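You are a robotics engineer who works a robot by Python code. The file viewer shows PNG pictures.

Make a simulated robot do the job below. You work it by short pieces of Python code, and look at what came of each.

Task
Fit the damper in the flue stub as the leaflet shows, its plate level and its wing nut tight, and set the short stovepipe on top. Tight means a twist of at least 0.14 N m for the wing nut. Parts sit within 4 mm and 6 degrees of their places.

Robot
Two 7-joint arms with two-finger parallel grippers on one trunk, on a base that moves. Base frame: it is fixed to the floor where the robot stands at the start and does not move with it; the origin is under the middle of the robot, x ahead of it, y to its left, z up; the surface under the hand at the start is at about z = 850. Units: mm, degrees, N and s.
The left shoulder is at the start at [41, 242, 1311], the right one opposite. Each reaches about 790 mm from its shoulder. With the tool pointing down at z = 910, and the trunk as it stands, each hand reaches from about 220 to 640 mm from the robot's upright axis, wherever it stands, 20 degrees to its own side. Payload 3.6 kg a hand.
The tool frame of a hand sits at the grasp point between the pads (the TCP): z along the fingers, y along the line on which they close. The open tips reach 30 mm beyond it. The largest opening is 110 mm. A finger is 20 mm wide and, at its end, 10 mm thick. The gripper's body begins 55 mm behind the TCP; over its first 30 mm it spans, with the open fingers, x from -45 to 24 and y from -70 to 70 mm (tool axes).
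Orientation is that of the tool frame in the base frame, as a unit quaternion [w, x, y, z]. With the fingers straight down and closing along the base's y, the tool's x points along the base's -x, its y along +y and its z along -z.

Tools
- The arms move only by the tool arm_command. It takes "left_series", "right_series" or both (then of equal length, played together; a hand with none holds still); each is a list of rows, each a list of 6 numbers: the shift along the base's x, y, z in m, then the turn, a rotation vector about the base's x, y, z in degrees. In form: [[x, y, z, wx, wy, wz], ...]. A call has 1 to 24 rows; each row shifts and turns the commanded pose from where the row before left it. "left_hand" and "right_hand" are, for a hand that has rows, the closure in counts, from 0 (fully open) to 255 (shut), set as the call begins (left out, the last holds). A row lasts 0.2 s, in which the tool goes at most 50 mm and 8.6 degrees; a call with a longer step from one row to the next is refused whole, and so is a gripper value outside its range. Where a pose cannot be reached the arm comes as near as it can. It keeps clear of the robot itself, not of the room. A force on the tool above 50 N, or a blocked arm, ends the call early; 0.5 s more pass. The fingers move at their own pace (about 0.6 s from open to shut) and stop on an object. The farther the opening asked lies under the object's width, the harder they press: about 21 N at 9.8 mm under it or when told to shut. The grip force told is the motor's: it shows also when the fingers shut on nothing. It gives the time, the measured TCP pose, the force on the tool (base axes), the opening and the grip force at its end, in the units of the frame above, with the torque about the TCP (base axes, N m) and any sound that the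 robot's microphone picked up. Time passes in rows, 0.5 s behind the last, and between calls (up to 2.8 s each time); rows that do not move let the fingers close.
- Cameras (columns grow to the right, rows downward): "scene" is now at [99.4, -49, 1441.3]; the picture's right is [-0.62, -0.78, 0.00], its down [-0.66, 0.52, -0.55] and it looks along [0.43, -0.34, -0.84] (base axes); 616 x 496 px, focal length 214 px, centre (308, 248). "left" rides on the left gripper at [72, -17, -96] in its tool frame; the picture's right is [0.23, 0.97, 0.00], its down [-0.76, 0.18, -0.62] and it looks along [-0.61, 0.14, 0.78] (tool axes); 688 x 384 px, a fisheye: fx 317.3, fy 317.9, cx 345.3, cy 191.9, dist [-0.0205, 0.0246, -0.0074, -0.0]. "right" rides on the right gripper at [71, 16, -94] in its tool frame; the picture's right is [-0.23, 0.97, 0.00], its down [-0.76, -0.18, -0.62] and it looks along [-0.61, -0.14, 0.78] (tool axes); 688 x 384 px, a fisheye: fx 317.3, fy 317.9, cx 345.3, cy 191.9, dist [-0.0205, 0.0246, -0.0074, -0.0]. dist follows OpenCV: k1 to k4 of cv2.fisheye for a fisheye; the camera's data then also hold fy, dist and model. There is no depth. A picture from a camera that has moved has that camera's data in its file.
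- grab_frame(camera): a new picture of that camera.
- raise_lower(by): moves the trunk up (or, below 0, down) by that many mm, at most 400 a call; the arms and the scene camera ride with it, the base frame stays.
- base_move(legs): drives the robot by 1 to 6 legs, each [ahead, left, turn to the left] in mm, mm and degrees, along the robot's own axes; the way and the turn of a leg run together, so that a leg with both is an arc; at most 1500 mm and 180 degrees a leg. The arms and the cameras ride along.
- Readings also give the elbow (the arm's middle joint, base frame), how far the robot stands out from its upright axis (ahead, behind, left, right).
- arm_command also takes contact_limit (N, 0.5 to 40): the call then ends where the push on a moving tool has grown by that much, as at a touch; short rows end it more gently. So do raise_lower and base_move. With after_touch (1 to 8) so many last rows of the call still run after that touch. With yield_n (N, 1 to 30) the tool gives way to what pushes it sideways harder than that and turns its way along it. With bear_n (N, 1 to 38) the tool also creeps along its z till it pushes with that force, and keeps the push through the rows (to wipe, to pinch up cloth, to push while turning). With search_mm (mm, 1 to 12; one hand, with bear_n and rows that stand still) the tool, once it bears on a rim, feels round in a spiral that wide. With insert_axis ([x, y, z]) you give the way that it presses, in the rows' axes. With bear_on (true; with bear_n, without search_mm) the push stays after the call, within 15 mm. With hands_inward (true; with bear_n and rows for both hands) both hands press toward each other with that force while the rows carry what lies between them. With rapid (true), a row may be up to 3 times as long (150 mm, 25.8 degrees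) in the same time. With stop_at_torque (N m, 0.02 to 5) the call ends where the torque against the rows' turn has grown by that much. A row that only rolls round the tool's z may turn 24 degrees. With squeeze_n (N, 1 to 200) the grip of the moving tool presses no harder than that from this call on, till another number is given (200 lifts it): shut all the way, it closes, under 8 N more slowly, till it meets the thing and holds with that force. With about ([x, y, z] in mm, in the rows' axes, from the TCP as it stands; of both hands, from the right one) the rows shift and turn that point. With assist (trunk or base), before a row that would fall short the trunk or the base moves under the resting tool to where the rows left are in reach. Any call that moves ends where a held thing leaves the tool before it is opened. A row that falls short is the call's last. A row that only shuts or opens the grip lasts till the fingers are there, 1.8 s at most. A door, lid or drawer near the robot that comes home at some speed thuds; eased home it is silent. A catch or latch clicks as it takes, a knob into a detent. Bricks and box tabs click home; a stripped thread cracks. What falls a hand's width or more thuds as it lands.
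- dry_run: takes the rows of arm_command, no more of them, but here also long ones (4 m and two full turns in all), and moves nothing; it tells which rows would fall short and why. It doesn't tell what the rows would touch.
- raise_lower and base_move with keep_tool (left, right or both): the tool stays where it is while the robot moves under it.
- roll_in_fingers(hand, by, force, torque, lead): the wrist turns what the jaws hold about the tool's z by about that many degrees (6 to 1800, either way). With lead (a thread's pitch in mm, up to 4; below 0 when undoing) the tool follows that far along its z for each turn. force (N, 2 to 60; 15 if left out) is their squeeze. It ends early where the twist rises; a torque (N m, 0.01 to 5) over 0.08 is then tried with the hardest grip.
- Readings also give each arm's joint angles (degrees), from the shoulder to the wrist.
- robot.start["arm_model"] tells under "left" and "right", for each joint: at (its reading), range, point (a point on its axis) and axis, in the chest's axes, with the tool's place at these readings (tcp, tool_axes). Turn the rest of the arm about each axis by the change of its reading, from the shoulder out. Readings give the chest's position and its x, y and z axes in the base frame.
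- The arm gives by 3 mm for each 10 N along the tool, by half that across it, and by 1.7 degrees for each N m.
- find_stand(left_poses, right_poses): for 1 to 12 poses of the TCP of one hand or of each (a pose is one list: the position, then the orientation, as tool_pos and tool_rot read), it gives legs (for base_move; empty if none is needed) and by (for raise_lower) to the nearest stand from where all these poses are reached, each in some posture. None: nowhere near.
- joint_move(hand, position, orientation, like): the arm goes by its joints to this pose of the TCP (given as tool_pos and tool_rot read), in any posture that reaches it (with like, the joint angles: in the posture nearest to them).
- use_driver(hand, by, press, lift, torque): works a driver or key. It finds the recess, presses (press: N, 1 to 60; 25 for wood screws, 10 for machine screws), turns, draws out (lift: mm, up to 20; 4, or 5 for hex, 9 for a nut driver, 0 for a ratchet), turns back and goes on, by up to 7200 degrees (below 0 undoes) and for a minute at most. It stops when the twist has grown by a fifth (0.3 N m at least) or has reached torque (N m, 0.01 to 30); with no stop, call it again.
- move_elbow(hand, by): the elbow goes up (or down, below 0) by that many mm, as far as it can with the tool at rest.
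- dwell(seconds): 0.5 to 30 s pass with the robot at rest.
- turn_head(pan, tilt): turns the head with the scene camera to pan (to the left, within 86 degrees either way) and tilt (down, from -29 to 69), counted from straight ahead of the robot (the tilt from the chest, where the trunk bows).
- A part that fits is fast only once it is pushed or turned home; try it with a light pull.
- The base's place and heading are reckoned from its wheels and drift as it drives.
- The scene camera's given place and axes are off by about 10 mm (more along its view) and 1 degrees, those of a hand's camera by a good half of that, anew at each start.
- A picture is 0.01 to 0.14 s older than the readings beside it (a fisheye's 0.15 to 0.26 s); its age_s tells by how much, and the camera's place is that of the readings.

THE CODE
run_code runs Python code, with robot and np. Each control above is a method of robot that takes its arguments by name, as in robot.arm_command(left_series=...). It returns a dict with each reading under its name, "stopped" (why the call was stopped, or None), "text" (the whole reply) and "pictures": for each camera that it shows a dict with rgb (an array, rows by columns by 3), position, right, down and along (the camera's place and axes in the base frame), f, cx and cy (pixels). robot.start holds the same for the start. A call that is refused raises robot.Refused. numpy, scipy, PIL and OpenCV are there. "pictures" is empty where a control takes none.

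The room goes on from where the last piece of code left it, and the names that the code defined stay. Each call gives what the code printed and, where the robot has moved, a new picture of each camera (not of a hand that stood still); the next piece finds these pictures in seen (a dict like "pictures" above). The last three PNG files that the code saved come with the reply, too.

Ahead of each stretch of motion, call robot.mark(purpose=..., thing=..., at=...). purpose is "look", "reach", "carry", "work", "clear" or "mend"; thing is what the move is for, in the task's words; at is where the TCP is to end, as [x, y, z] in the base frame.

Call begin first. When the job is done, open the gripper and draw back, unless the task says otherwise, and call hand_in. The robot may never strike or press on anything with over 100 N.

Request:
begin()

```text
The code runs in /workdir/runs/start0.
time_s: 0.0
left_tool_pos: [411.9, -23.5, 1127.1]
left_tool_rot: [0.0, -0.001, 1.0, 0.0]
left_ft_force: [0.4, -0.4, 0.2]
left_moment: [-0.02, 0.0, 0.04]
left_grip_width: 109.8
left_gripper_force: 0.0
left_joint angles: [101.8, 8.3, -98.5, 93.3, 128.3, -99.0, 114.2]
left_elbow: [351.4, 257.1, 1354.0]
right_tool_pos: [350.4, -449.7, 1213.4]
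right_tool_rot: [0.0, 0.0, 1.0, -0.001]
right_ft_force: [0.0, -0.3, 0.2]
right_moment: [0.0, 0.03, -0.01]
right_grip_width: 110.1
right_gripper_force: 0.1
right_joint angles: [1.3, 125.9, -7.0, 112.3, 145.2, -82.6, 38.6]
right_elbow: [78.2, -498.1, 1488.5]
trunk travel left (down, up): [-425.0, 338.0]
robot x, y, heading: [1.1, 0.0, 0.1]
stands out: [468.0, 274.0, 314.0, 570.0]
chest position: [21.9, -0.5, 1311.8]
chest axes: [[0.9982, 0.0, -0.0593], [0.0, 1.0, 0.0002], [0.0593, -0.0002, 0.9982]]
head pan, tilt: [-38.4, 56.9]
at 0 s; pictures: scene, right, left
```

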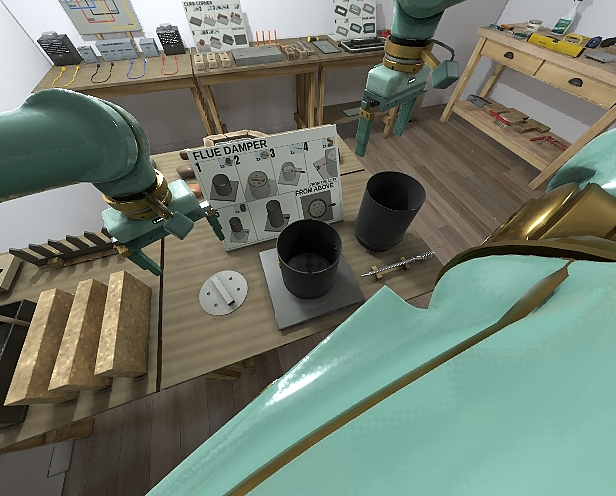

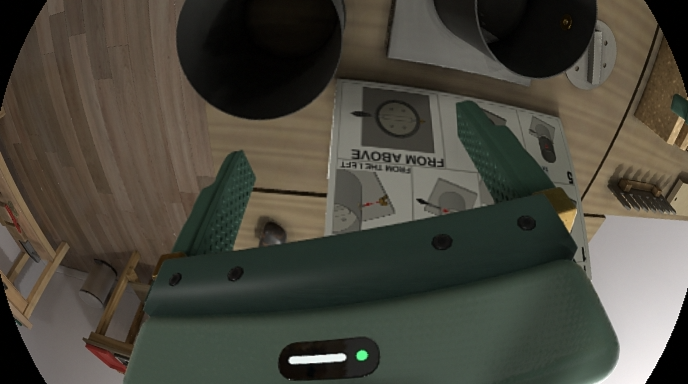

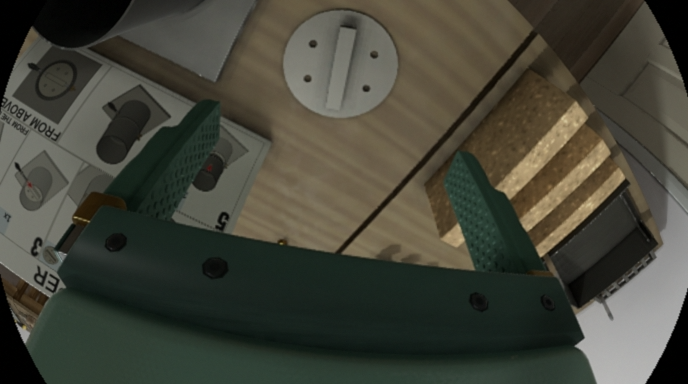

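```python
from PIL import Image
import cv2, json
print(robot.start.keys())
P=robot.start['pictures']
for k,v in P.items():
    print(k,{a:(b if a!='rgb' else b.shape) for a,b in v.items()})
def crop(pic,x0,y0,x1,y1,s,name,rot=0):
    im=Image.fromarray(pic['rgb'] if isinstance(pic,dict) else pic).crop((x0,y0,x1,y1))
    im=im.resize((int((x1-x0)*s),int((y1-y0)*s)),Image.LANCZOS)
    if rot: im=im.rotate(rot,expand=True)
    im.save(name)
crop(P['scene'],180,115,360,260,6,'a.png')
crop(P['scene'],180,160,450,340,4.5,'b.png')
crop(P['right'],320,60,600,260,4,'c.png',180)
print(robot.start['arm_model'])
```

```text
dict_keys(['stopped', 'text', 'time_s', 'left_tool_pos', 'left_tool_rot', 'left_ft_force', 'left_moment', 'left_grip_width', 'left_gripper_force', 'left_joint angles', 'left_elbow', 'right_tool_pos', 'right_tool_rot', 'right_ft_force', 'right_moment', 'right_grip_width', 'right_gripper_force', 'right_joint angles', 'right_elbow', 'trunk travel left (down, up)', 'robot x, y, heading', 'stands out', 'chest position', 'chest axes', 'head pan, tilt', 'pictures', 'arm_model'])
scene {'position': array([  99.4,  -49. , 1441.3]), 'right': array([-6.211e-01, -7.837e-01,  1.000e-04]), 'down': array([-0.6565,  0.5202, -0.5463]), 'along': array([ 0.4281, -0.3394, -0.8376]), 'f': 214.3, 'cx': 308.0, 'cy': 248.0, 'age_s': 0.021, 'rgb': (496, 616, 3)}
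right {'position': array([ 278.2, -434.7, 1307.5]), 'right': array([ 2.256e-01,  9.742e-01, -2.000e-04]), 'down': array([ 0.7612, -0.1762,  0.6241]), 'along': array([ 0.608 , -0.141 , -0.7813]), 'f': 317.3, 'cx': 345.3, 'cy': 191.9, 'fy': 317.9, 'dist': array([-0.0205,  0.0246, -0.0074, -0.    ]), 'model': 'fisheye', 'age_s': 0.215, 'rgb': (384, 688, 3)}
left {'position': array([ 339. ,  -42.1, 1222.3]), 'right': array([-2.279e-01,  9.736e-01, -5.000e-04]), 'down': array([0.7621, 0.1788, 0.6222]), 'along': array([ 0.6059,  0.1414, -0.7828]), 'f': 317.3, 'cx': 345.3, 'cy': 191.9, 'fy': 317.9, 'dist': array([-0.0205,  0.0246, -0.0074, -0.    ]), 'model': 'fisheye', 'age_s': 0.205, 'rgb': (384, 688, 3)}
{'left': {'at': [101.77, 8.26, -98.49, 93.29, 128.3, -98.96, 114.22], 'range': [[-66.0, 170.0], [-23.0, 147.0], [-147.0, 147.0], [2.0, 144.0], [-164.0, 164.0], [-164.0, 164.0], [-172.0, 172.0]], 'point': [[19.5, 174.0, 0.2], [19.5, 242.0, 0.2], [110.1, 255.4, 19.1], [326.7, 258.3, 59.9], [365.6, 170.0, 53.9], [387.8, -23.0, 29.1], [391.0, -23.0, -25.8]], 'axis': [[0.0, -1.0, 0.0002], [-0.2043, 0.0002, 0.9789], [-0.9688, -0.1437, -0.2022], [0.1813, 0.1459, -0.9725], [-0.1133, 0.9854, 0.1267], [-0.8178, 0.3553, 0.4527], [-0.0589, 0.0002, 0.9983]], 'slides': [False, False, False, False, False, False, False], 'tcp': [399.0, -23.0, -160.6], 'tool_axes': [[-0.9983, 0.0, -0.0589], [0.0, 1.0, -0.0002], [0.0589, -0.0002, -0.9983]]}, 'right': {'at': [1.34, 125.89, -7.02, 112.29, 145.22, -82.6, 38.59], 'range': [[-66.0, 170.0], [-23.0, 147.0], [-147.0, 147.0], [2.0, 144.0], [-164.0, 164.0], [-164.0, 164.0], [-172.0, 172.0]], 'point': [[19.5, -173.4, 0.3], [19.5, -241.4, 0.3], [18.2, -317.3, 55.2], [44.1, -496.2, 181.0], [140.0, -496.7, 169.1], [321.3, -449.5, 111.9], [324.6, -449.6, 57.0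]], 'axis': [[0.0, -1.0, 0.0002], [-0.9997, 0.0, -0.0237], [-0.0139, -0.81, 0.5863], [0.1031, 0.5821, 0.8066], [0.9255, 0.2409, -0.2921], [0.5695, -0.6771, -0.466], [0.0599, -0.0013, -0.9982]], 'slides': [False, False, False, False, False, False, False], 'tcp': [332.7, -449.8, -77.8], 'tool_axes': [[-0.9982, -0.0007, -0.0599], [-0.0006, 1.0, -0.0014], [0.0599, -0.0013, -0.9982]]}}
at 0 s; pictures: a.png, b.png, c.png
```

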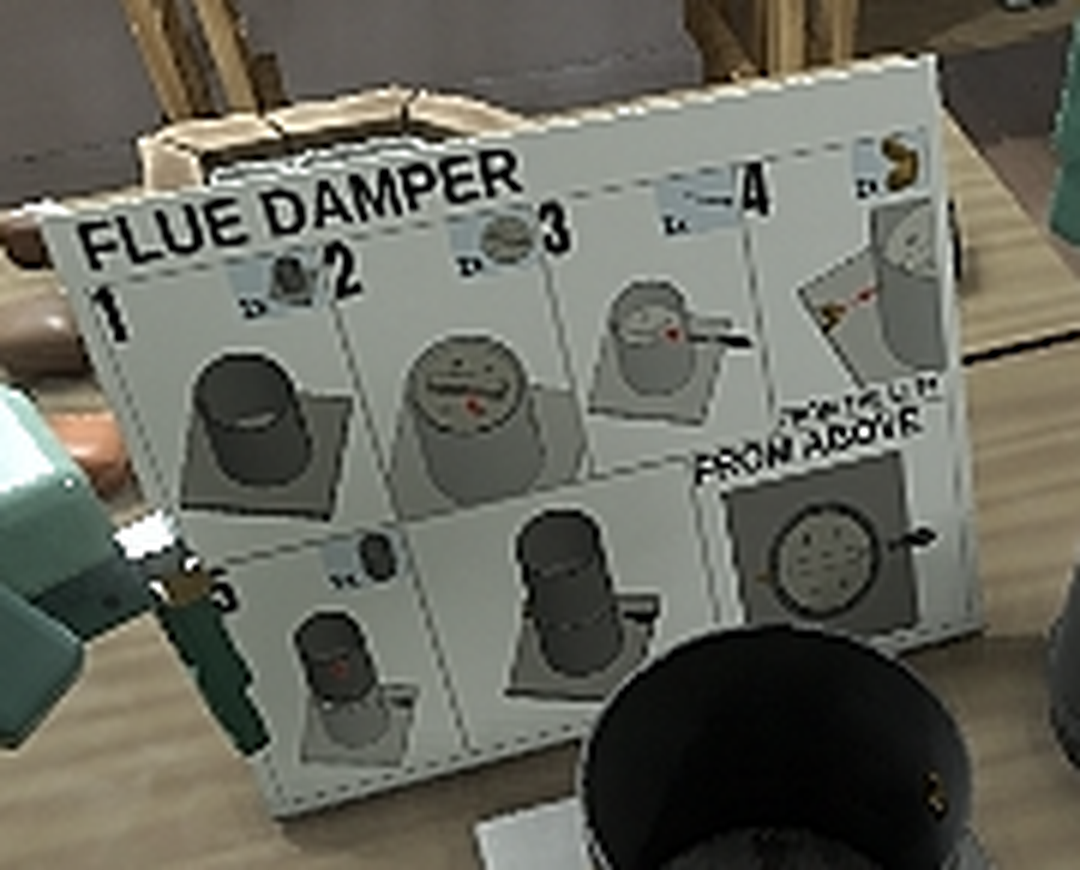

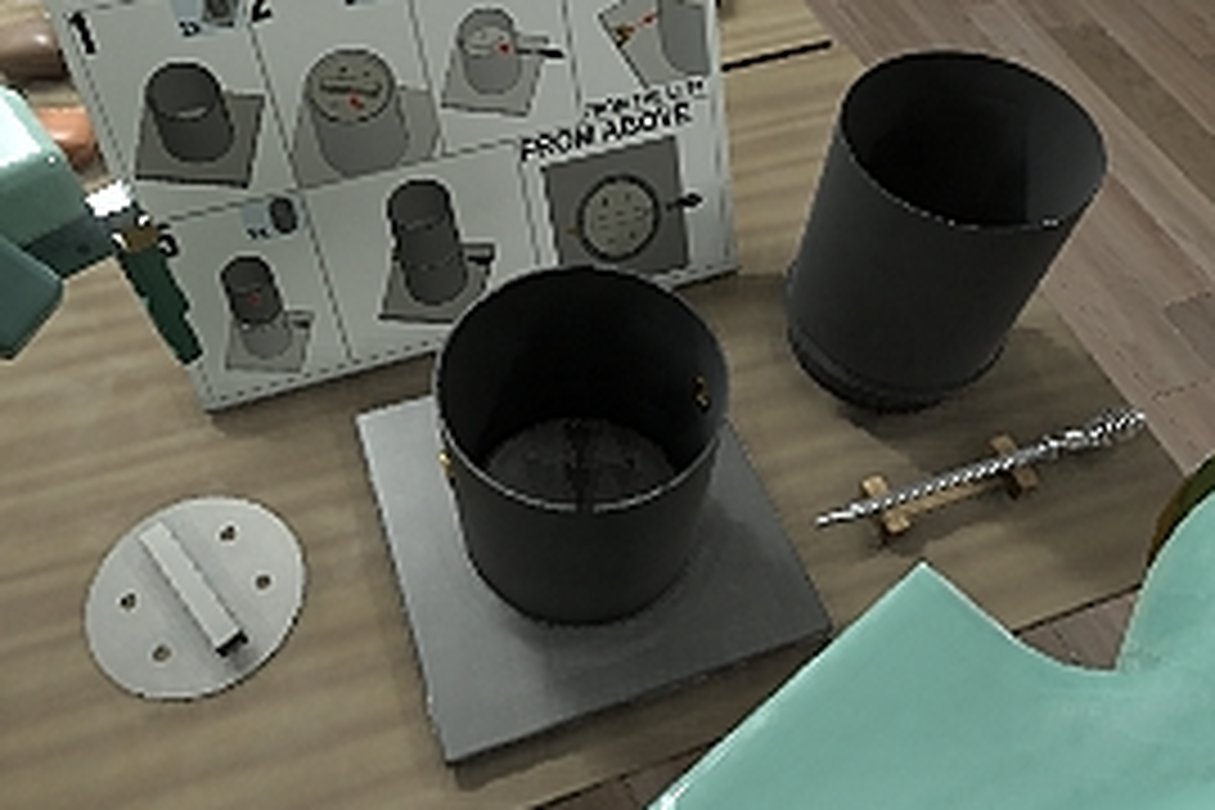

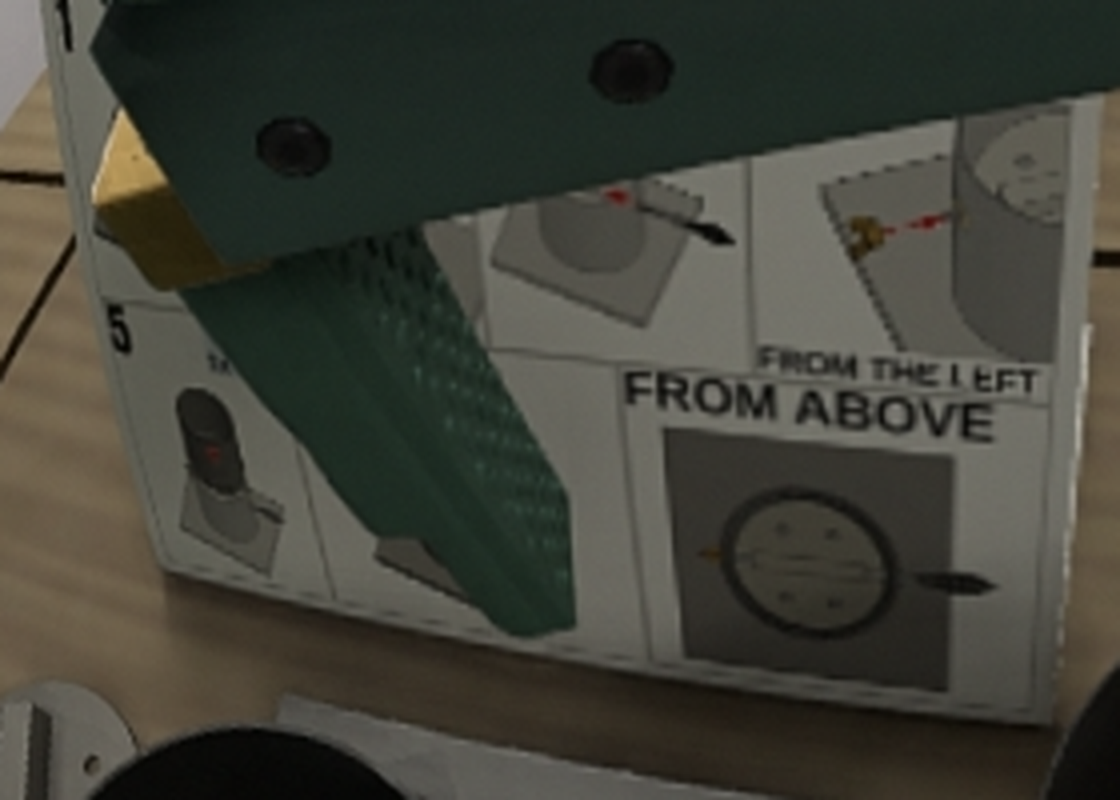

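```python
from scipy.spatial.transform import Rotation as Rot
np.set_printoptions(precision=2,suppress=True,linewidth=160)
def ray(p,u,v):
    if p.get('model')=='fisheye':
        xd=(u-p['cx'])/p['f']; yd=(v-p['cy'])/p['fy']
        td=np.hypot(xd,yd); k=p['dist']; t=td
        for i in range(20):
            f=t*(1+k[0]*t**2+k[1]*t**4+k[2]*t**6+k[3]*t**8)-td
            t-=f/(1+3*k[0]*t**2+5*k[1]*t**4+7*k[2]*t**6+9*k[3]*t**8)
        s=np.sin(t)/max(td,1e-9)
        d=np.array([xd*s,yd*s,np.cos(t)])
    else:
        d=np.array([(u-p['cx'])/p['f'],(v-p['cy'])/p['f'],1.0])
    w=d[0]*np.array(p['right'])+d[1]*np.array(p['down'])+d[2]*np.array(p['along'])
    return w/np.linalg.norm(w)
def onz(p,u,v,z):
    d=ray(p,u,v); o=np.array(p['position']); return o+d*(z-o[2])/d[2]
def proj(p,X):
    X=np.atleast_2d(np.array(X,float))-np.array(p['position'])
    x=X@p['right'];y=X@p['down'];z=X@p['along']
    if p.get('model')=='fisheye':
        r=np.hypot(x,y);t=np.arctan2(r,z);k=p['dist']
        td=t*(1+k[0]*t**2+k[1]*t**4+k[2]*t**6+k[3]*t**8)
        s=td/np.maximum(r,1e-9)
        return np.c_[p['cx']+p['f']*x*s,p['cy']+p['fy']*y*s]
    return np.c_[p['cx']+p['f']*x/z,p['cy']+p['f']*y/z]
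def tri(obs):
    A=np.zeros((3,3));b=np.zeros(3)
    for p,u,v in obs:
        d=ray(p,u,v);M=np.eye(3)-np.outer(d,d);A+=M;b+=M@np.array(p['position'])
    X=np.linalg.solve(A,b)
    return X,[np.round(proj(p,X)[0]-[u,v],1) for p,u,v in obs]
def avg(cam,n=6):
    ps=[robot.grab_frame(camera=cam)['pictures'][cam] for i in range(n)]
    p=dict(ps[-1]); p['rgb']=np.mean([q['rgb'].astype(float) for q in ps],0).round().astype(np.uint8); return p
def view(pic,x0,y0,x1,y1,s,name,gam=1.0,pts=None,grid=20,curves=None):
    a=pic['rgb'].astype(float)/255
    a=(a**gam*255).clip(0,255).astype(np.uint8)
    M=np.array([[s,0,-x0*s],[0,s,-y0*s]],float)
    im=cv2.warpAffine(a,M,(int((x1-x0)*s),int((y1-y0)*s)),flags=cv2.INTER_CUBIC)
    if grid:
        for x in range(int(np.ceil(x0/grid))*grid,int(x1),grid):
            cv2.line(im,(int((x-x0)*s),0),(int((x-x0)*s),8),(255,255,0),1);cv2.putText(im,str(x),(int((x-x0)*s)+2,20),0,0.4,(255,255,0),1)
        for y in range(int(np.ceil(y0/grid))*grid,int(y1),grid):
            cv2.line(im,(0,int((y-y0)*s)),(8,int((y-y0)*s)),(255,255,0),1);cv2.putText(im,str(y),(10,int((y-y0)*s)+4),0,0.4,(255,255,0),1)
    if pts is not None:
        for u,v in proj(pic,pts):
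            cv2.circle(im,(int(round((u-x0)*s)),int(round((v-y0)*s))),2,(255,0,0),-1)
    if curves is not None:
        for c in curves:
            for u,v in proj(pic,c):
                cv2.circle(im,(int(round((u-x0)*s)),int(round((v-y0)*s))),1,(0,255,0),-1)
    Image.fromarray(im).save(name)
S0=avg('scene');L0=avg('left');R0=avg('right')
view(S0,190,160,450,340,5,'a.png',0.7)
view(L0,0,0,420,280,3,'b.png',0.7)
view(R0,160,0,640,200,3,'c.png',0.6)
```

```text
at 0 s; pictures: a.png, b.png, c.png
```

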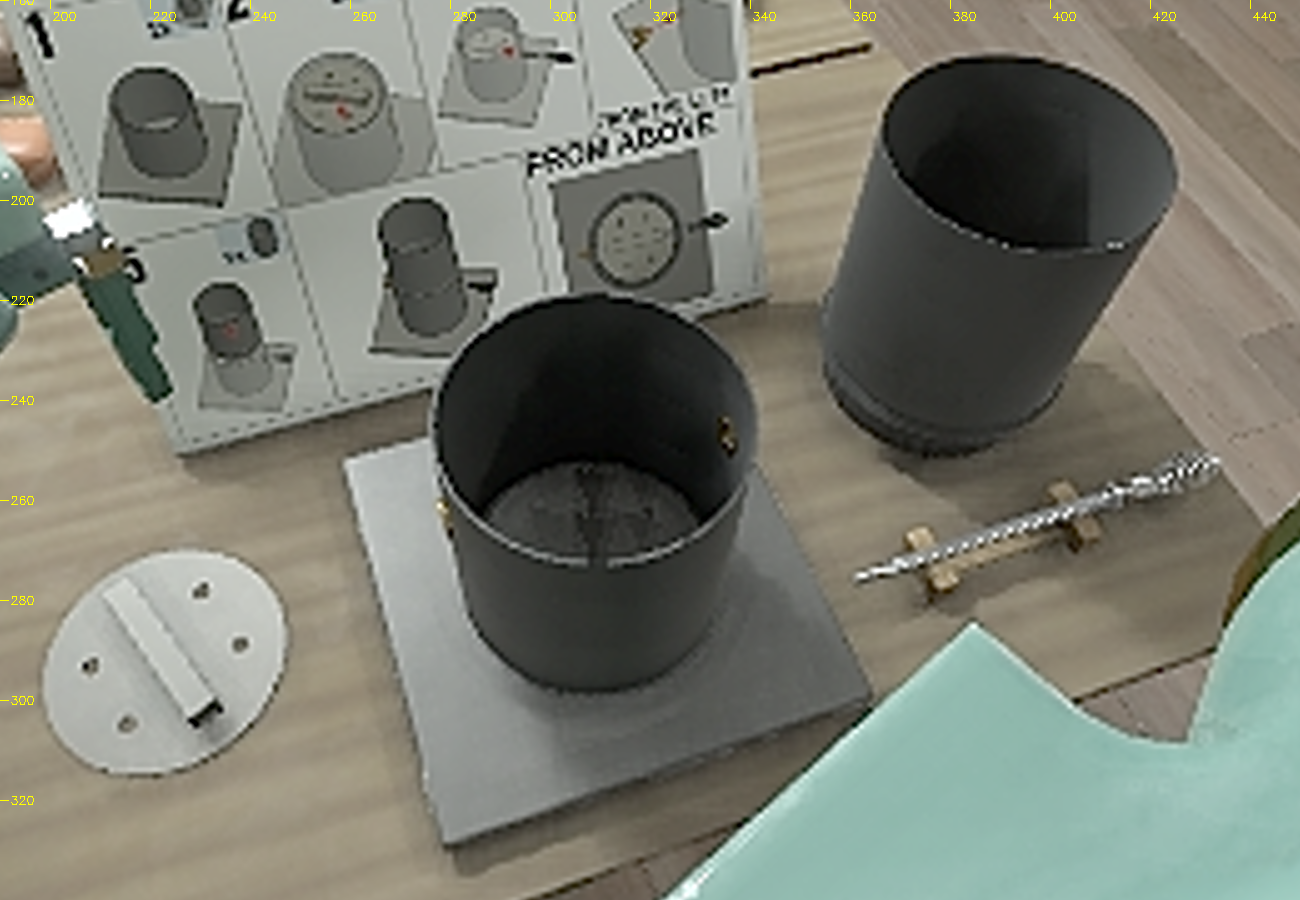

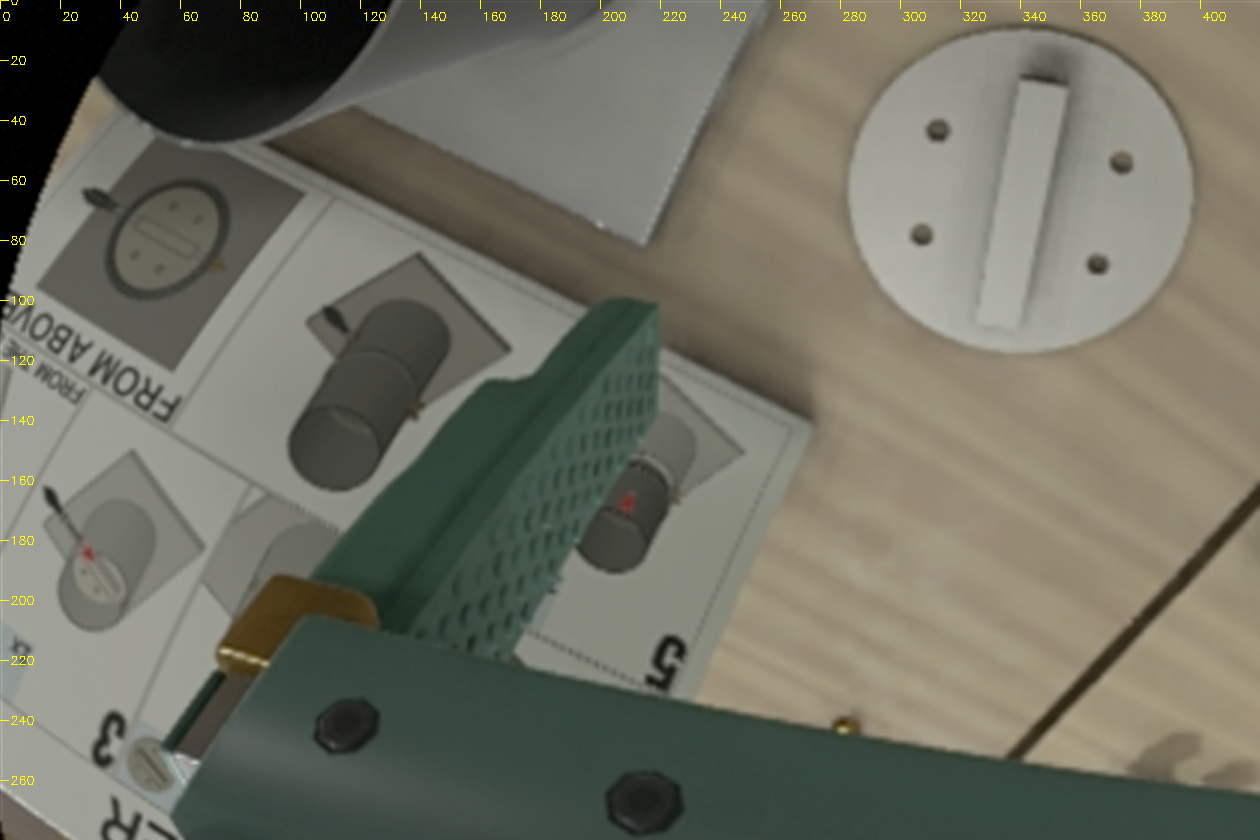

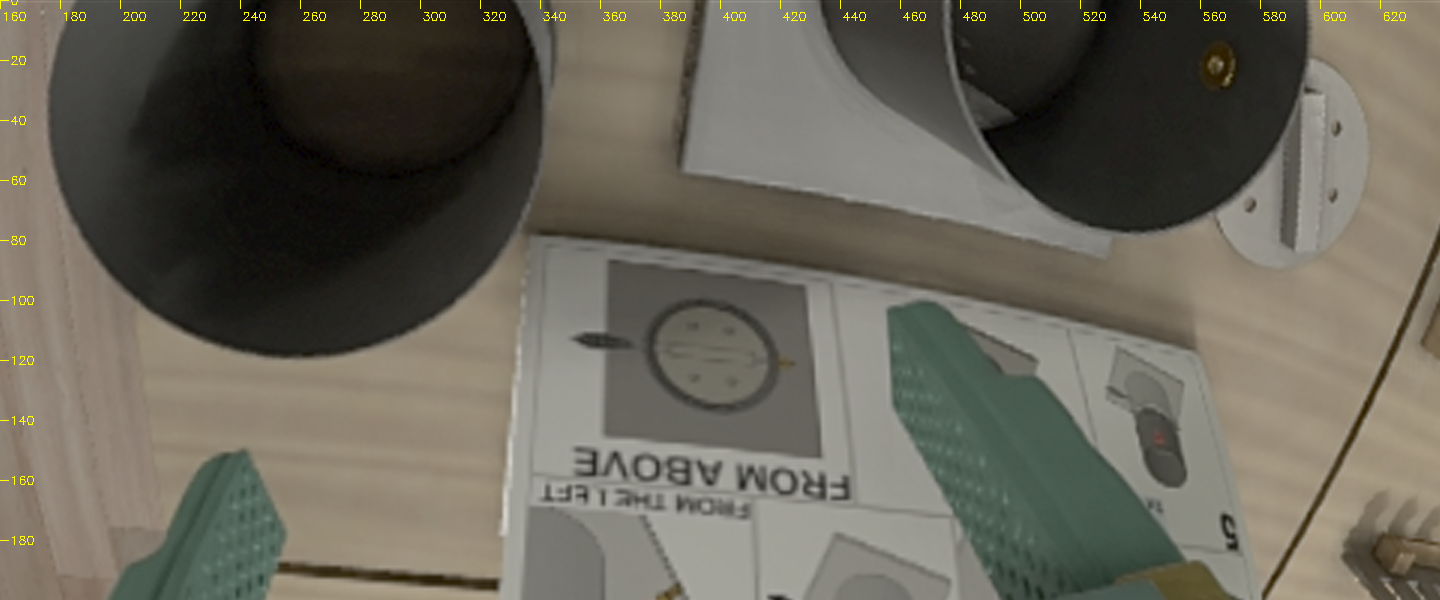

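```python
def pr(n,x): print(n,np.round(x[0],1),x[1])
# plate holes
hs=[(230.3,278),(238,288.7),(208,293),(215.3,304.7)]
hl=[(307.3,78),(312.7,43.3),(366,88),(374,54)]
for a,b in zip(hs,hl): pr('hole',tri([(S0,*a),(L0,*b)])); print('   ',onz(S0,*a,853),onz(L0,*b,853))
pr('base corner FL',tri([(S0,258.6,252.4),(L0,214,81.7),(R0,530,83)]))
pr('leaflet BL',tri([(S0,225.5,251),(L0,271,142),(R0,559.5,117)]))
pr('leaflet BR',tri([(S0,343.5,219.5),(R0,336,78.5)]))
for n,uv in dict(FL=(258.6,252.4),NL=(279,328.5),NR=(364.5,299)).items(): print(n,onz(S0,*uv,862))
print('FR',onz(R0,388,57,862))
print('rod',onz(S0,361,275.5,875),onz(S0,434,252,875))
print('nut',onz(L0,282,242,860))
def circ(c,r,n=90,ax=(0,0,1)):
    t=np.linspace(0,2*np.pi,n,endpoint=False)
    ax=np.array(ax,float);ax/=np.linalg.norm(ax)
    a=np.cross(ax,[1,0,0]) if abs(ax[0])<0.9 else np.cross(ax,[0,1,0]);a/=np.linalg.norm(a);b=np.cross(ax,a)
    return np.array(c)+r*(np.outer(np.cos(t),a)+np.outer(np.sin(t),b))
from scipy.optimize import least_squares
def fitcirc(obs,x0,fixz=None,fixr=None):
    def f(x):
        z=x[2] if fixz is None else fixz; r=x[3] if fixr is None else fixr
        return [np.hypot(*(onz(p,u,v,z)[:2]-x[:2]))-r for p,u,v in obs]+[1e-4*(x[2]-x0[2]),1e-4*(x[3]-x0[3])]
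    s=least_squares(f,x0);return s.x,np.round(s.fun,1)
stubS=[(190+x/5,160+y/5) for x,y in [(432,425),(462,348),(530,303),(595,294),(680,314),(740,365),(759,425),(738,500),(670,553),(597,567),(520,550),(455,495)]]
stubR=[(160+x/3,y/3) for x,y in [(945,30),(965,120),(1030,198),(1135,233),(1220,205),(1285,130),(1309,40)]]
stubL=[(x/3,y/3) for x,y in [(100,80),(150,127),(220,144),(300,122),(360,65),(385,10)]]
print('stub',fitcirc([(S0,*a) for a in stubS]+[(R0,*a) for a in stubR]+[(L0,*a) for a in stubL],[330,-240,1000,65]))
pipeS=[(190+x/5,160+y/5) for x,y in [(882,130),(910,76),(990,56),(1080,73),(1150,120),(1178,180),(1150,232),(1070,252),(980,235),(910,190)]]
pipeR=[(160+x/3,y/3) for x,y in [(48,120),(75,230),(160,322),(300,357),(430,322),(515,235),(544,120),(530,40),(62,30)]]
print('pipe',fitcirc([(S0,*a) for a in pipeS]+[(R0,*a) for a in pipeR],[330,-440,1050,65]))
plL=[(x/3,y/3) for x,y in [(848,195),(880,95),(950,42),(1025,28),(1110,52),(1170,110),(1194,190),(1165,280),(1100,337),(1020,353),(930,330),(870,270)]]
print('plate',fitcirc([(L0,*a) for a in plL],[400,-40,853,55],fixz=853))
```

```text
hole [458.8 -48.6 861.8] [array([ 2.7, -2.9]), array([ 9.5, -0.7])]
    [460.7  -37.69 853.  ] [464.95 -59.84 853.  ]
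hole [417.7 -50.5 855.2] [array([ 2.9, -3. ]), array([ 9.9, -0.3])]
    [415.8  -39.38 853.  ] [420.84 -61.74 853.  ]
hole [470.2  26.8 830.5] [array([ 3.7, -1.9]), array([8.1, 2.5])]
    [457.73  34.72 853.  ] [461.96  12.37 853.  ]
hole [422.2  24.6 833.4] [array([ 3.8, -2.1]), array([8.7, 2.6])]
    [412.7  33.2 853. ] [417.61  10.45 853.  ]
base corner FL [ 482.4 -164.6  856.6] [array([ 3.8, -2. ]), array([ 9.2, -2.8]), array([2.6, 3.6])]
leaflet BL [564.7 -83.3 841.3] [array([ 3.7, -1.7]), array([ 8.4, -2.4]), array([1.6, 3.3])]
leaflet BR [ 431.  -484.3  823.2] [array([0.4, 0.2]), array([0.6, 0.9])]
FL [ 480.07 -150.05  862.  ]
NL [246.91 -70.07 862.  ]
NR [ 164.13 -301.79  862.  ]
FR [ 400.71 -401.09  862.  ]
rod [ 218.09 -340.03  875.  ] [ 133.24 -577.05  875.  ]
nut [750.68 -57.25 860.  ]
stub (array([ 324.91, -241.48, 1012.99,   78.53]), array([  8.7,   6.2,   1.6,  -3.7,  -8. ,  -8.5,  -7.4,  -2.5,   2.6,   5.9,   8. ,   8.5,   2. ,   3.6,   1.7,  -1.1,  -4. ,  -6.4,  -7.4,  14.1,   9.9,
         2.9,  -3.2,  -8.9, -14.6,   0. ,   0. ]))
pipe (array([ 310.37, -525.48, 1031.92,   78.54]), array([ 0.8,  3. ,  0.3, -0.7, -0.4,  2.1,  3.2,  0.2, -1.2, -0.7, -1.7, -0.4,  0.3, -1.1,  0.1,  0.2, -0.8, -1.6, -1.6, -0. ,  0. ]))
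plate (array([441.84, -24.6 , 853.  ,  68.89]), array([-0.3,  0.2,  0.2,  0.2, -0. , -0.2, -0. , -0.4,  0.6, -0.1,  0.3, -0.3,  0. ,  0. ]))
at 0 s; pictures: none, as the robot has not moved
```

```python
def q2R(q): return Rot.from_quat([q[1],q[2],q[3],q[0]]).as_matrix()
def R2q(R):
    q=Rot.from_matrix(R).as_quat(); return [float(q[3]),float(q[0]),float(q[1]),float(q[2])]
def Rz(a): return Rot.from_euler('z',a,degrees=True).as_matrix()
def Rax(ax,a): ax=np.array(ax,float); return Rot.from_rotvec(ax/np.linalg.norm(ax)*np.radians(a)).as_matrix()
RD=np.diag([-1.,1,-1])
def down(yaw): return Rz(yaw)@RD
ST=robot.start
def pose(h,s=None):
    s=s or ST; return np.array(s[h+'_tool_pos'],float),q2R(s[h+'_tool_rot'])
def longrow(p0,R0_,p1,R1): return list((np.array(p1)-p0)/1000)+list(np.degrees(Rot.from_matrix(R1@R0_.T).as_rotvec()))
def dry(h,wps):
    p,R=pose(h);rows=[]
    for p1,R1 in wps:
        rows.append([float(x) for x in longrow(p,R,p1,R1)]);p,R=np.array(p1,float),R1
    r=robot.dry_run(**{h+'_series':rows});print(h,r['text']);return r
print('table edge',onz(S0,160,390,850),onz(S0,434,290,850),onz(S0,443,264,850),onz(S0,410,225,850))
print(tri([(S0,279,263),(R0,566,22)]))
r=dry('left',[([442,-25,885],down(2.5)),([442,-25,1070],down(2.5)),([325,-241,1070],down(71)),([325,-241,1002],down(71))])
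r=dry('left',[([442,-25,885],down(2.5)),([442,-25,1070],down(2.5)),([325,-241,1070],down(-109)),([325,-241,1002],down(-109))])
r=dry('right',[([150,-535,1100],down(70)),([150,-535,895],down(70)),([150,-535,1000],down(70)),([221,-543,1000],down(71)),([279,-373,1000],down(71))])
print(r.keys())
```

```text
table edge [307.42 220.38 850.  ] [  58.24 -486.07  850.  ] [  91.2  -583.71  850.  ] [ 253.45 -632.2   850.  ]
(array([ 359.11, -161.59,  944.43]), [array([1.3, 1.1]), array([1.5, 3.1])])
left left hand would fall short: row 3, 4 (row 3: joint 2, 7 at its end (1 is at the shoulder); short by 56.0 mm and 16.0 degrees; no clear posture reaches the last pose from here; it does with the base -71.0 mm ahead and -71.0 to the left; it does with the tool turned by [-13.0, -7.0, 0.0] degrees about the base axes; with assist the robot looks for a place from which the rows are in reach)
left left hand would fall short: row 3, 4 (row 3: joint 2 at its end (1 is at the shoulder); short by 50.0 mm and 22.0 degrees; no clear posture reaches the last pose from here; it does with the base -71.0 mm ahead and -71.0 to the left; it does with the tool turned by [-13.0, -7.0, 0.0] degrees about the base axes; with assist the robot looks for a place from which the rows are in reach)
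right every row is in reach
dict_keys(['stopped', 'text', 'every row is in reach', 'pictures'])
at 0 s; pictures: scene
```

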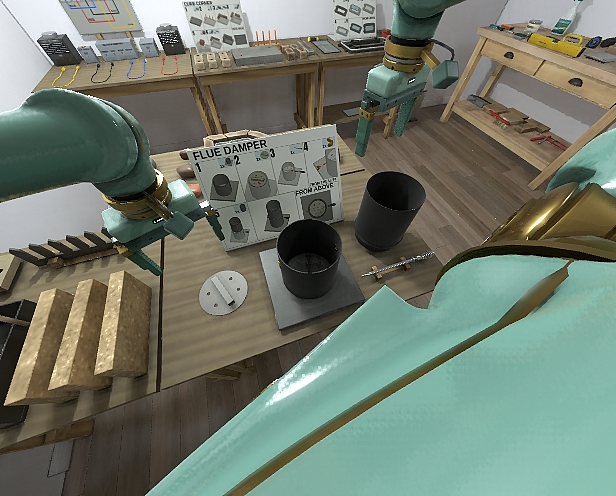

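```python
AM=robot.start['arm_model']
def fk(h,q,full=False):
    m=AM[h];R=np.eye(3);t=np.zeros(3);pts=[]
    for i in range(7):
        a=np.array(m['axis'][i]);a=a/np.linalg.norm(a);c=np.array(m['point'][i])
        pts.append(R@c+t)
        Ri=Rot.from_rotvec(a*np.radians(q[i]-m['at'][i])).as_matrix()
        t=t+R@(c-Ri@c);R=R@Ri
    p=R@np.array(m['tcp'])+t;Rt=R@np.array(m['tool_axes']).T
    return (p,Rt,pts) if full else (p,Rt)
def chest(s=None):
    s=s or ST; return np.array(s['chest position'],float),np.array(s['chest axes'],float).T
cp,cR=chest()
for h in('left','right'):
    p,R=fk(h,ST[h+'_joint angles']);print(cR@p+cp,(cR@R).ravel())
def ik(h,p,R,q0,ch=None,w=0.02):
    cp,cR=ch or chest()
    pl=cR.T@(np.array(p)-cp);Rl=cR.T@R
    lo,hi=np.array(AM[h]['range']).T;mid=(lo+hi)/2
    def f(q):
        a,B=fk(h,q)
        return np.r_[(a-pl),np.degrees(Rot.from_matrix(B@Rl.T).as_rotvec())*3,w*(q-q0)*0.2,0.3*((q-mid)/(hi-lo)*2)**5*3]
    s=least_squares(f,np.clip(q0,lo+1,hi-1),bounds=(lo,hi),max_nfev=60)
    return s.x,np.linalg.norm(s.fun[:6]),np.min(np.minimum(s.x-lo,hi-s.x))
def path_ik(h,wps,q0,ch,n=3,show=True):
    q=np.array(q0,float);cp,cR=ch
    p,R=fk(h,q);p=cR@p+cp;R=cR@R
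    for p1,R1 in wps:
        rv=Rot.from_matrix(R1@R.T).as_rotvec();worst=0
        for k in range(1,n+1):
            q,e,mg=ik(h,p+(np.array(p1)-p)*k/n,Rot.from_rotvec(rv*k/n).as_matrix()@R,q,ch);worst=max(worst,e)
        p,R=np.array(p1,float),R1
        if show: print('  ',h,np.round(p1),np.round(q),'err %.1f margin %.0f'%(worst,mg),'elbow',np.round(cR@fk(h,q,True)[2][3]+cp))
    return q
def Rtool(z,x):
    z=np.array(z,float);z/=np.linalg.norm(z);x=np.array(x,float);x-=z*(x@z);x/=np.linalg.norm(x);return np.c_[x,np.cross(z,x),z]
# table frame: robot turned -19.4
T=Rz(19.4)
for n,X in dict(stub=[330,-245,1000],plate=[442,-25,853],pipe=[310,-525,1030],rodtip=[218,-340,875],rodend=[133,-577,875],nut=[750,-57,860]).items(): print(n,T@X)
for (bx,by) in [(0,-120),(-30,-170)]:
    print('stand',bx,by)
    o=np.array([bx,by,0.])
    sx,sy=392,-121
    for yaw in (90,-90):
        path_ik('left',[(np.array([425,123,885])-o,down(22)),(np.array([425,123,1070])-o,down(22)),(np.array([sx,sy,1070])-o,down(yaw)),(np.array([sx,sy,980])-o,down(yaw))],ST['left_joint angles'],chest())
    path_ik('left',[(np.array([sx,sy+200,1000])-o,down(0)),(np.array([sx,sy+110,950])-o,Rtool([0,-1,0],[-1,0,0]))],ST['left_joint angles'],chest())
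    path_ik('right',[(np.array([319,-460,895])-o,down(90)),(np.array([sx,-430,970])-o,down(90)),(np.array([sx,-260,970])-o,down(90))],ST['right_joint angles'],chest())
```

```text
[ 410.93  -23.09 1127.98] [-1.  0.  0.  0.  1.  0. -0.  0. -1.]
[ 349.37 -450.25 1214.2 ] [-1. -0.  0. -0.  1. -0. -0. -0. -1.]
stub [ 392.64 -121.48 1000.  ]
plate [425.21 123.23 853.  ]
pipe [ 466.78 -392.22 1030.  ]
rodtip [ 318.56 -248.28  875.  ]
rodend [ 317.11 -500.06  875.  ]
nut [726.35 195.36 860.  ]
stand 0 -120
   left [425. 243. 885.] [ 59.  45. -86.  95.  88. -85. 100.] err 0.0 margin 49 elbow [ 241.  442. 1177.]
   left [ 425.  243. 1070.] [  85.   53.  -89.  111.  116. -104.  113.] err 0.0 margin 33 elbow [ 251.  473. 1282.]
   left [ 392.   -1. 1070.] [ 129.   -8. -140.  100.  146.  -46.  172.] err 0.0 margin 0 elbow [ 304.  179. 1469.]
   left [392.  -1. 980.] [ 116.  -13. -147.   94.  138.  -37.  172.] err 3.0 margin 0 elbow [ 327.  155. 1405.]
   left [425. 243. 885.] [ 59.  45. -86.  95.  88. -85. 100.] err 0.0 margin 49 elbow [ 241.  442. 1177.]
   left [ 425.  243. 1070.] [  85.   53.  -89.  111.  116. -104.  113.] err 0.0 margin 33 elbow [ 251.  473. 1282.]
   left [ 392.   -1. 1070.] [  86.   13.  -91.  100.  117. -107.   31.] err 0.0 margin 36 elbow [ 349.  285. 1272.]
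   left [392.  -1. 980.] [  73.   12.  -92.   95.  102. -103.   26.] err 0.0 margin 35 elbow [ 333.  281. 1203.]
   left [ 392.  199. 1000.] [ 75.  48. -91. 115. 103. -99.  99.] err 0.0 margin 29 elbow [ 261.  453. 1239.]
   left [392. 109. 950.] [  11.   15.   -9.   77.  139. -102.   24.] err 0.0 margin 25 elbow [ 110.  318. 1015.]
   right [ 319. -340.  895.] [-66. 147.   2. 117.  60. -18.   9.] err 10.5 margin 0 elbow [ 297. -411. 1376.]
   right [ 392. -310.  970.] [-62. 137.  24. 111. 104. -45. -22.] err 0.0 margin 4 elbow [ 268. -445. 1384.]
   right [ 392. -140.  970.] [-66. 147.  38. 119.  96. -44.   2.] err 50.3 margin 0 elbow [ 303. -397. 1385.]
stand -30 -170
   left [455. 293. 885.] [ 60.  47. -84.  86.  92. -83.  88.] err 0.0 margin 58 elbow [ 237.  450. 1183.]
   left [ 455.  293. 1070.] [  83.   56.  -85.  103.  117. -106.  102.] err 0.0 margin 41 elbow [ 238.  483. 1276.]
   left [ 422.   49. 1070.] [ 125.    2. -140.  100.  139.  -51.  171.] err 0.0 margin 1 elbow [ 319.  235. 1457.]
   left [422.  49. 980.] [ 114.   -3. -146.   95.  130.  -41.  172.] err 0.0 margin 0 elbow [ 341.  210. 1397.]
   left [455. 293. 885.] [ 60.  47. -84.  86.  92. -83.  88.] err 0.0 margin 58 elbow [ 237.  450. 1183.]
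   left [ 455.  293. 1070.] [  83.   56.  -85.  103.  117. -106.  102.] err 0.0 margin 41 elbow [ 238.  483. 1276.]
   left [ 422.   49. 1070.] [  86.   21.  -90.  100.  117. -108.   24.] err 0.0 margin 44 elbow [ 340.  327. 1271.]
   left [422.  49. 980.] [  73.   20.  -90.   95.  102. -102.   18.] err 0.0 margin 43 elbow [ 326.  320. 1207.]
   left [ 422.  249. 1000.] [ 74.  52. -88. 108. 104. -97.  86.] err 0.0 margin 36 elbow [ 244.  471. 1242.]
   left [422. 159. 950.] [  18.   13.    1.   66.  142. -118.   31.] err 0.0 margin 22 elbow [ 144.  313. 1024.]
   right [ 349. -290.  895.] [-66. 147.  11. 116.  75. -23.  -0.] err 27.3 margin 0 elbow [ 299. -407. 1377.]
   right [ 422. -260.  970.] [-66. 147.  29. 106. 110. -45. -20.] err 13.9 margin 0 elbow [ 301. -402. 1381.]
   right [422. -90. 970.] [-66. 147.  41. 117.  97. -40.  -1.] err 86.2 margin 0 elbow [ 304. -396. 1386.]
at 0 s; pictures: none, as the robot has not moved
```

```python
Ti=Rz(-19.4)
def P7(p,R): return [float(x) for x in p]+R2q(R)
def tp(p,R): return P7(Ti@np.array(p,float),Ti@R)
Lp=[tp([425,123,885],down(22)),tp([392,-121,1070],down(-90)),tp([392,-121,975],down(-90)),tp([392,-11,950],Rtool([0,-1,0],[-1,0,0])),tp([392,-11,950],Rtool([0,-1,0],[0,0,1]))]
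Rp=[tp([318,-460,895],down(90)),tp([392,-430,970],down(90)),tp([392,-260,970],down(90))]
print(robot.find_stand(left_poses=Lp,right_poses=Rp)['text'])
for yaw in(0,45,-45):
    print(robot.find_stand(left_poses=[tp([726,195,885],down(yaw))])['text'])
view(L0,250,215,330,270,12,'a.png',0.8,grid=10)
view(S0,60,120,260,300,6,'b.png',0.8,pts=[[750,-57,860]])
```

```text
legs: [[75.0, -75.0, 0.0], [0.0, 0.0, -15.0]]
by: 0.0
legs: [[75.0, 0.0, 0.0], [0.0, 0.0, -60.0]]
by: -100.0
legs: [[75.0, 0.0, 0.0], [0.0, 0.0, -60.0]]
by: -100.0
legs: [[75.0, 0.0, 0.0], [0.0, 0.0, -60.0]]
by: -100.0
at 0 s; pictures: scene, a.png, b.png
```

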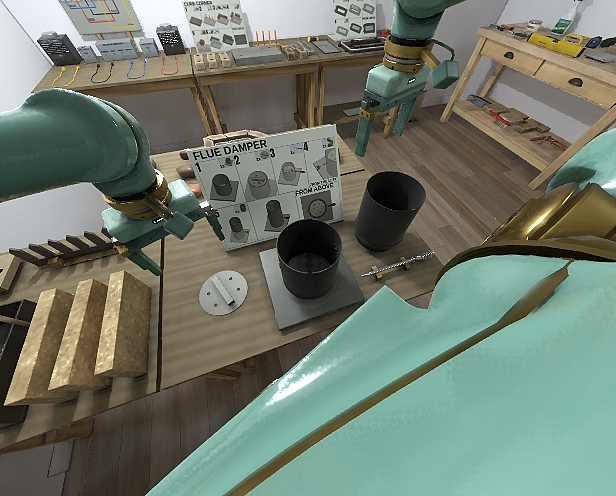

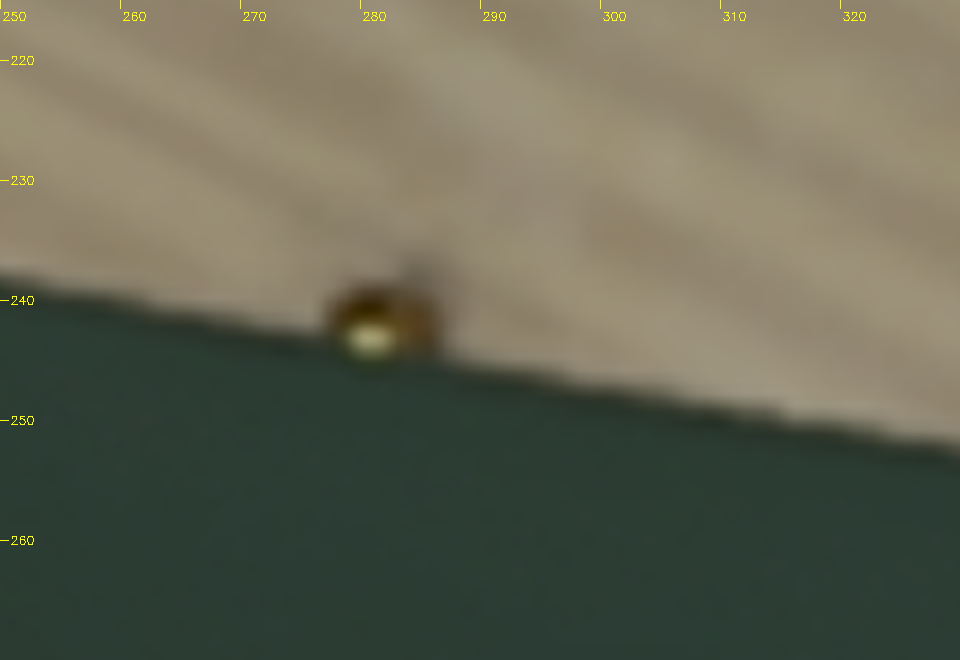

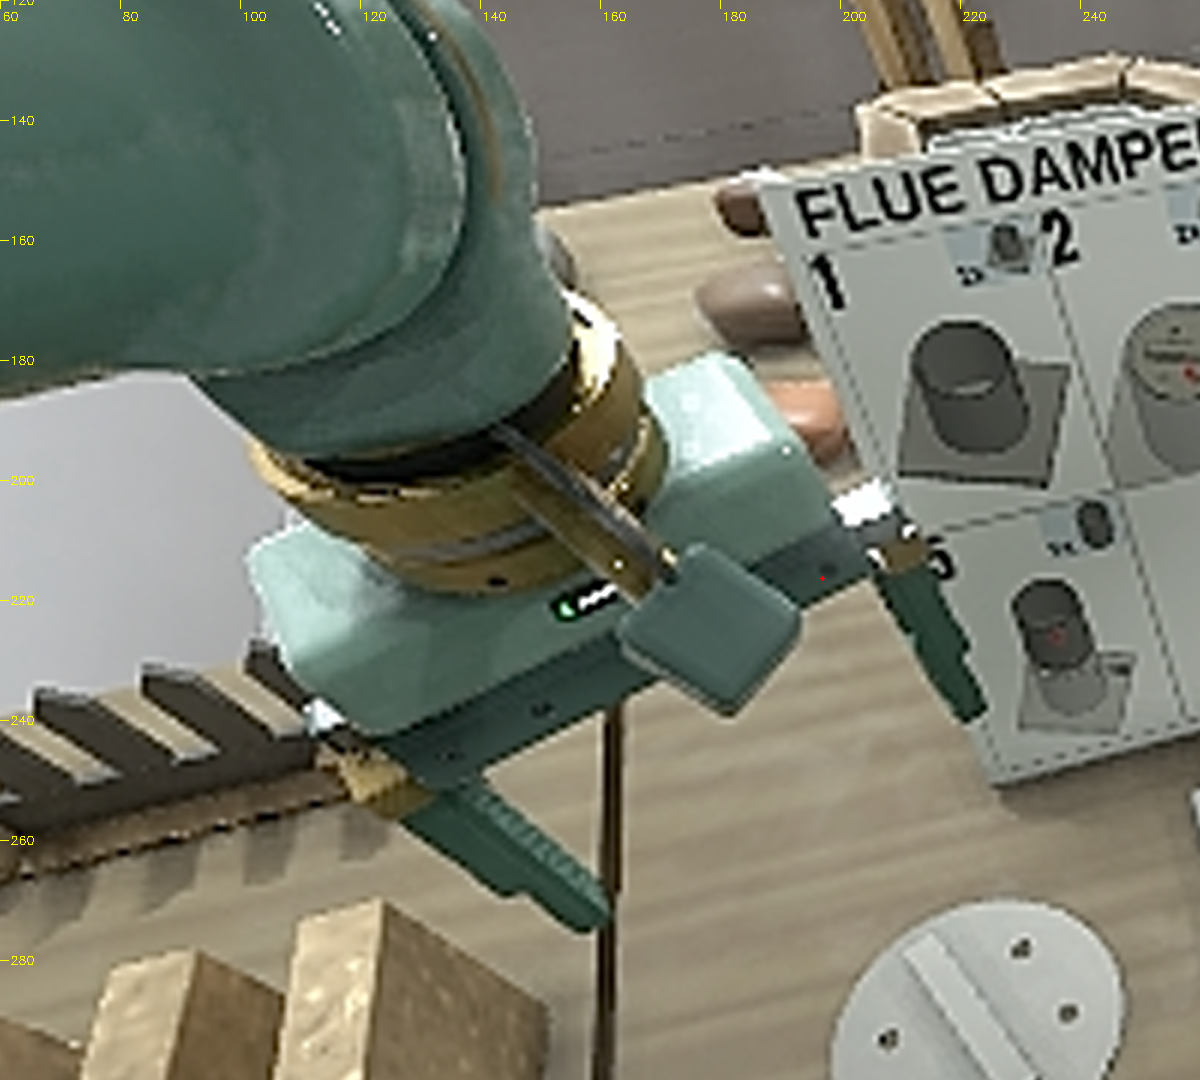

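```python
LOG=[]
def upd(r,show=True):
    global ST
    if 'left_tool_pos' in r and 'right_tool_pos' in r: ST=r
    else:
        ST=dict(ST);ST.update(r)
    LOG.append(r)
    if show: print(r['text'])
    return r
robot.mark(purpose='reach',thing='damper plate',at=[442,-25,885])
r=upd(robot.base_move(legs=[[-27,-138,-19.4]]))
r=upd(robot.turn_head(pan=0,tilt=57),False)
print(r['text'])
```

```text
time_s: 2.3
left_tool_pos: [329.3, -291.4, 1127.6]
left_tool_rot: [0.0, 0.174, 0.985, 0.0]
left_ft_force: [0.1, -0.1, 0.4]
left_moment: [0.03, -0.02, -0.02]
left_grip_width: 109.8
left_gripper_force: 0.0
left_joint angles: [101.8, 8.3, -98.5, 93.3, 128.4, -99.0, 114.2]
left_elbow: [371.7, -11.4, 1354.7]
right_tool_pos: [125.9, -671.4, 1212.5]
right_tool_rot: [-0.001, 0.173, 0.985, -0.001]
right_ft_force: [0.2, -0.1, 0.1]
right_moment: [-0.04, 0.01, 0.01]
right_grip_width: 110.1
right_gripper_force: 0.0
right_joint angles: [1.3, 125.9, -7.0, 112.3, 145.3, -82.6, 38.6]
right_elbow: [-144.6, -621.4, 1486.9]
trunk travel left (down, up): [-425.0, 338.0]
robot x, y, heading: [-48.9, -133.0, -19.9]
stands out: [468.0, 306.0, 315.0, 569.0]
chest position: [-27.2, -135.8, 1312.3]
chest axes: [[0.9383, -0.3408, -0.0593], [0.3414, 0.9399, -0.0003], [0.0558, -0.02, 0.9982]]
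head pan, tilt: [-38.4, 56.9]
time_s: 3.7
left_tool_pos: [329.2, -291.8, 1127.6]
left_tool_rot: [0.0, 0.174, 0.985, 0.0]
left_ft_force: [0.0, 0.0, 0.4]
left_moment: [-0.01, 0.02, 0.01]
left_grip_width: 109.8
left_gripper_force: 0.1
left_joint angles: [101.8, 8.3, -98.5, 93.3, 128.4, -99.0, 114.2]
left_elbow: [374.0, -5.7, 1351.5]
right_tool_pos: [125.7, -671.9, 1212.3]
right_tool_rot: [-0.001, 0.173, 0.985, 0.0]
right_ft_force: [0.0, 0.7, -0.2]
right_moment: [0.0, -0.02, 0.01]
right_grip_width: 110.1
right_gripper_force: 0.1
right_joint angles: [1.3, 125.9, -7.0, 112.3, 145.3, -82.6, 38.6]
right_elbow: [-146.3, -621.1, 1488.6]
trunk travel left (down, up): [-425.0, 338.0]
robot x, y, heading: [-48.9, -133.0, -19.9]
stands out: [468.0, 306.0, 314.0, 570.0]
chest position: [-27.3, -136.3, 1312.3]
chest axes: [[0.9383, -0.3408, -0.0593], [0.3414, 0.9399, 0.0002], [0.0557, -0.0204, 0.9982]]
head pan, tilt: [0.0, 56.9]
at 4 s; pictures: scene, right, left
```

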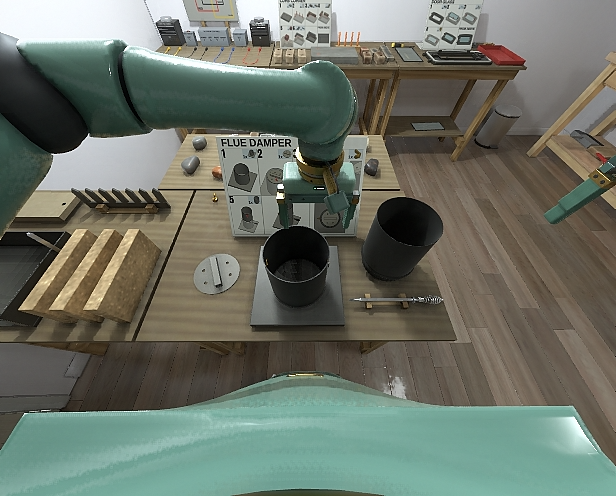

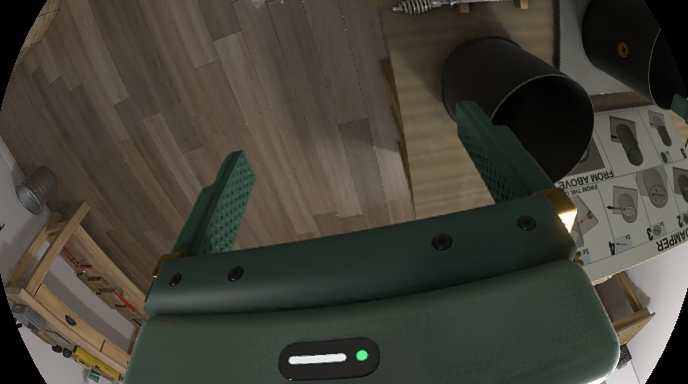

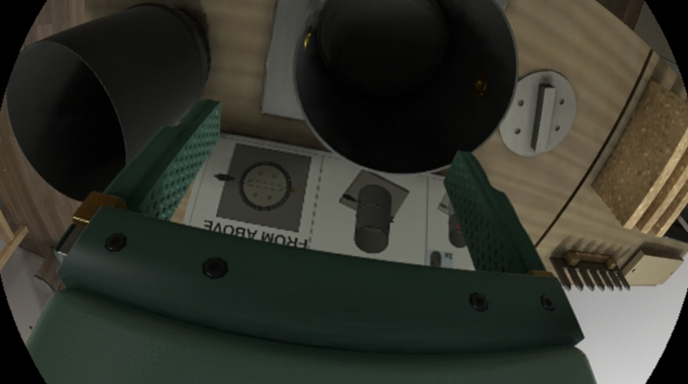

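```python
S1=avg('scene');L1=avg('left');R1=avg('right')
ST1=ST
view(S1,180,180,460,340,5,'a.png',0.7)
view(L1,240,0,600,190,4,'b.png',0.55)
view(R1,370,0,688,200,4,'c.png',0.55)
```

```text
at 4 s; pictures: a.png, b.png, c.png
```

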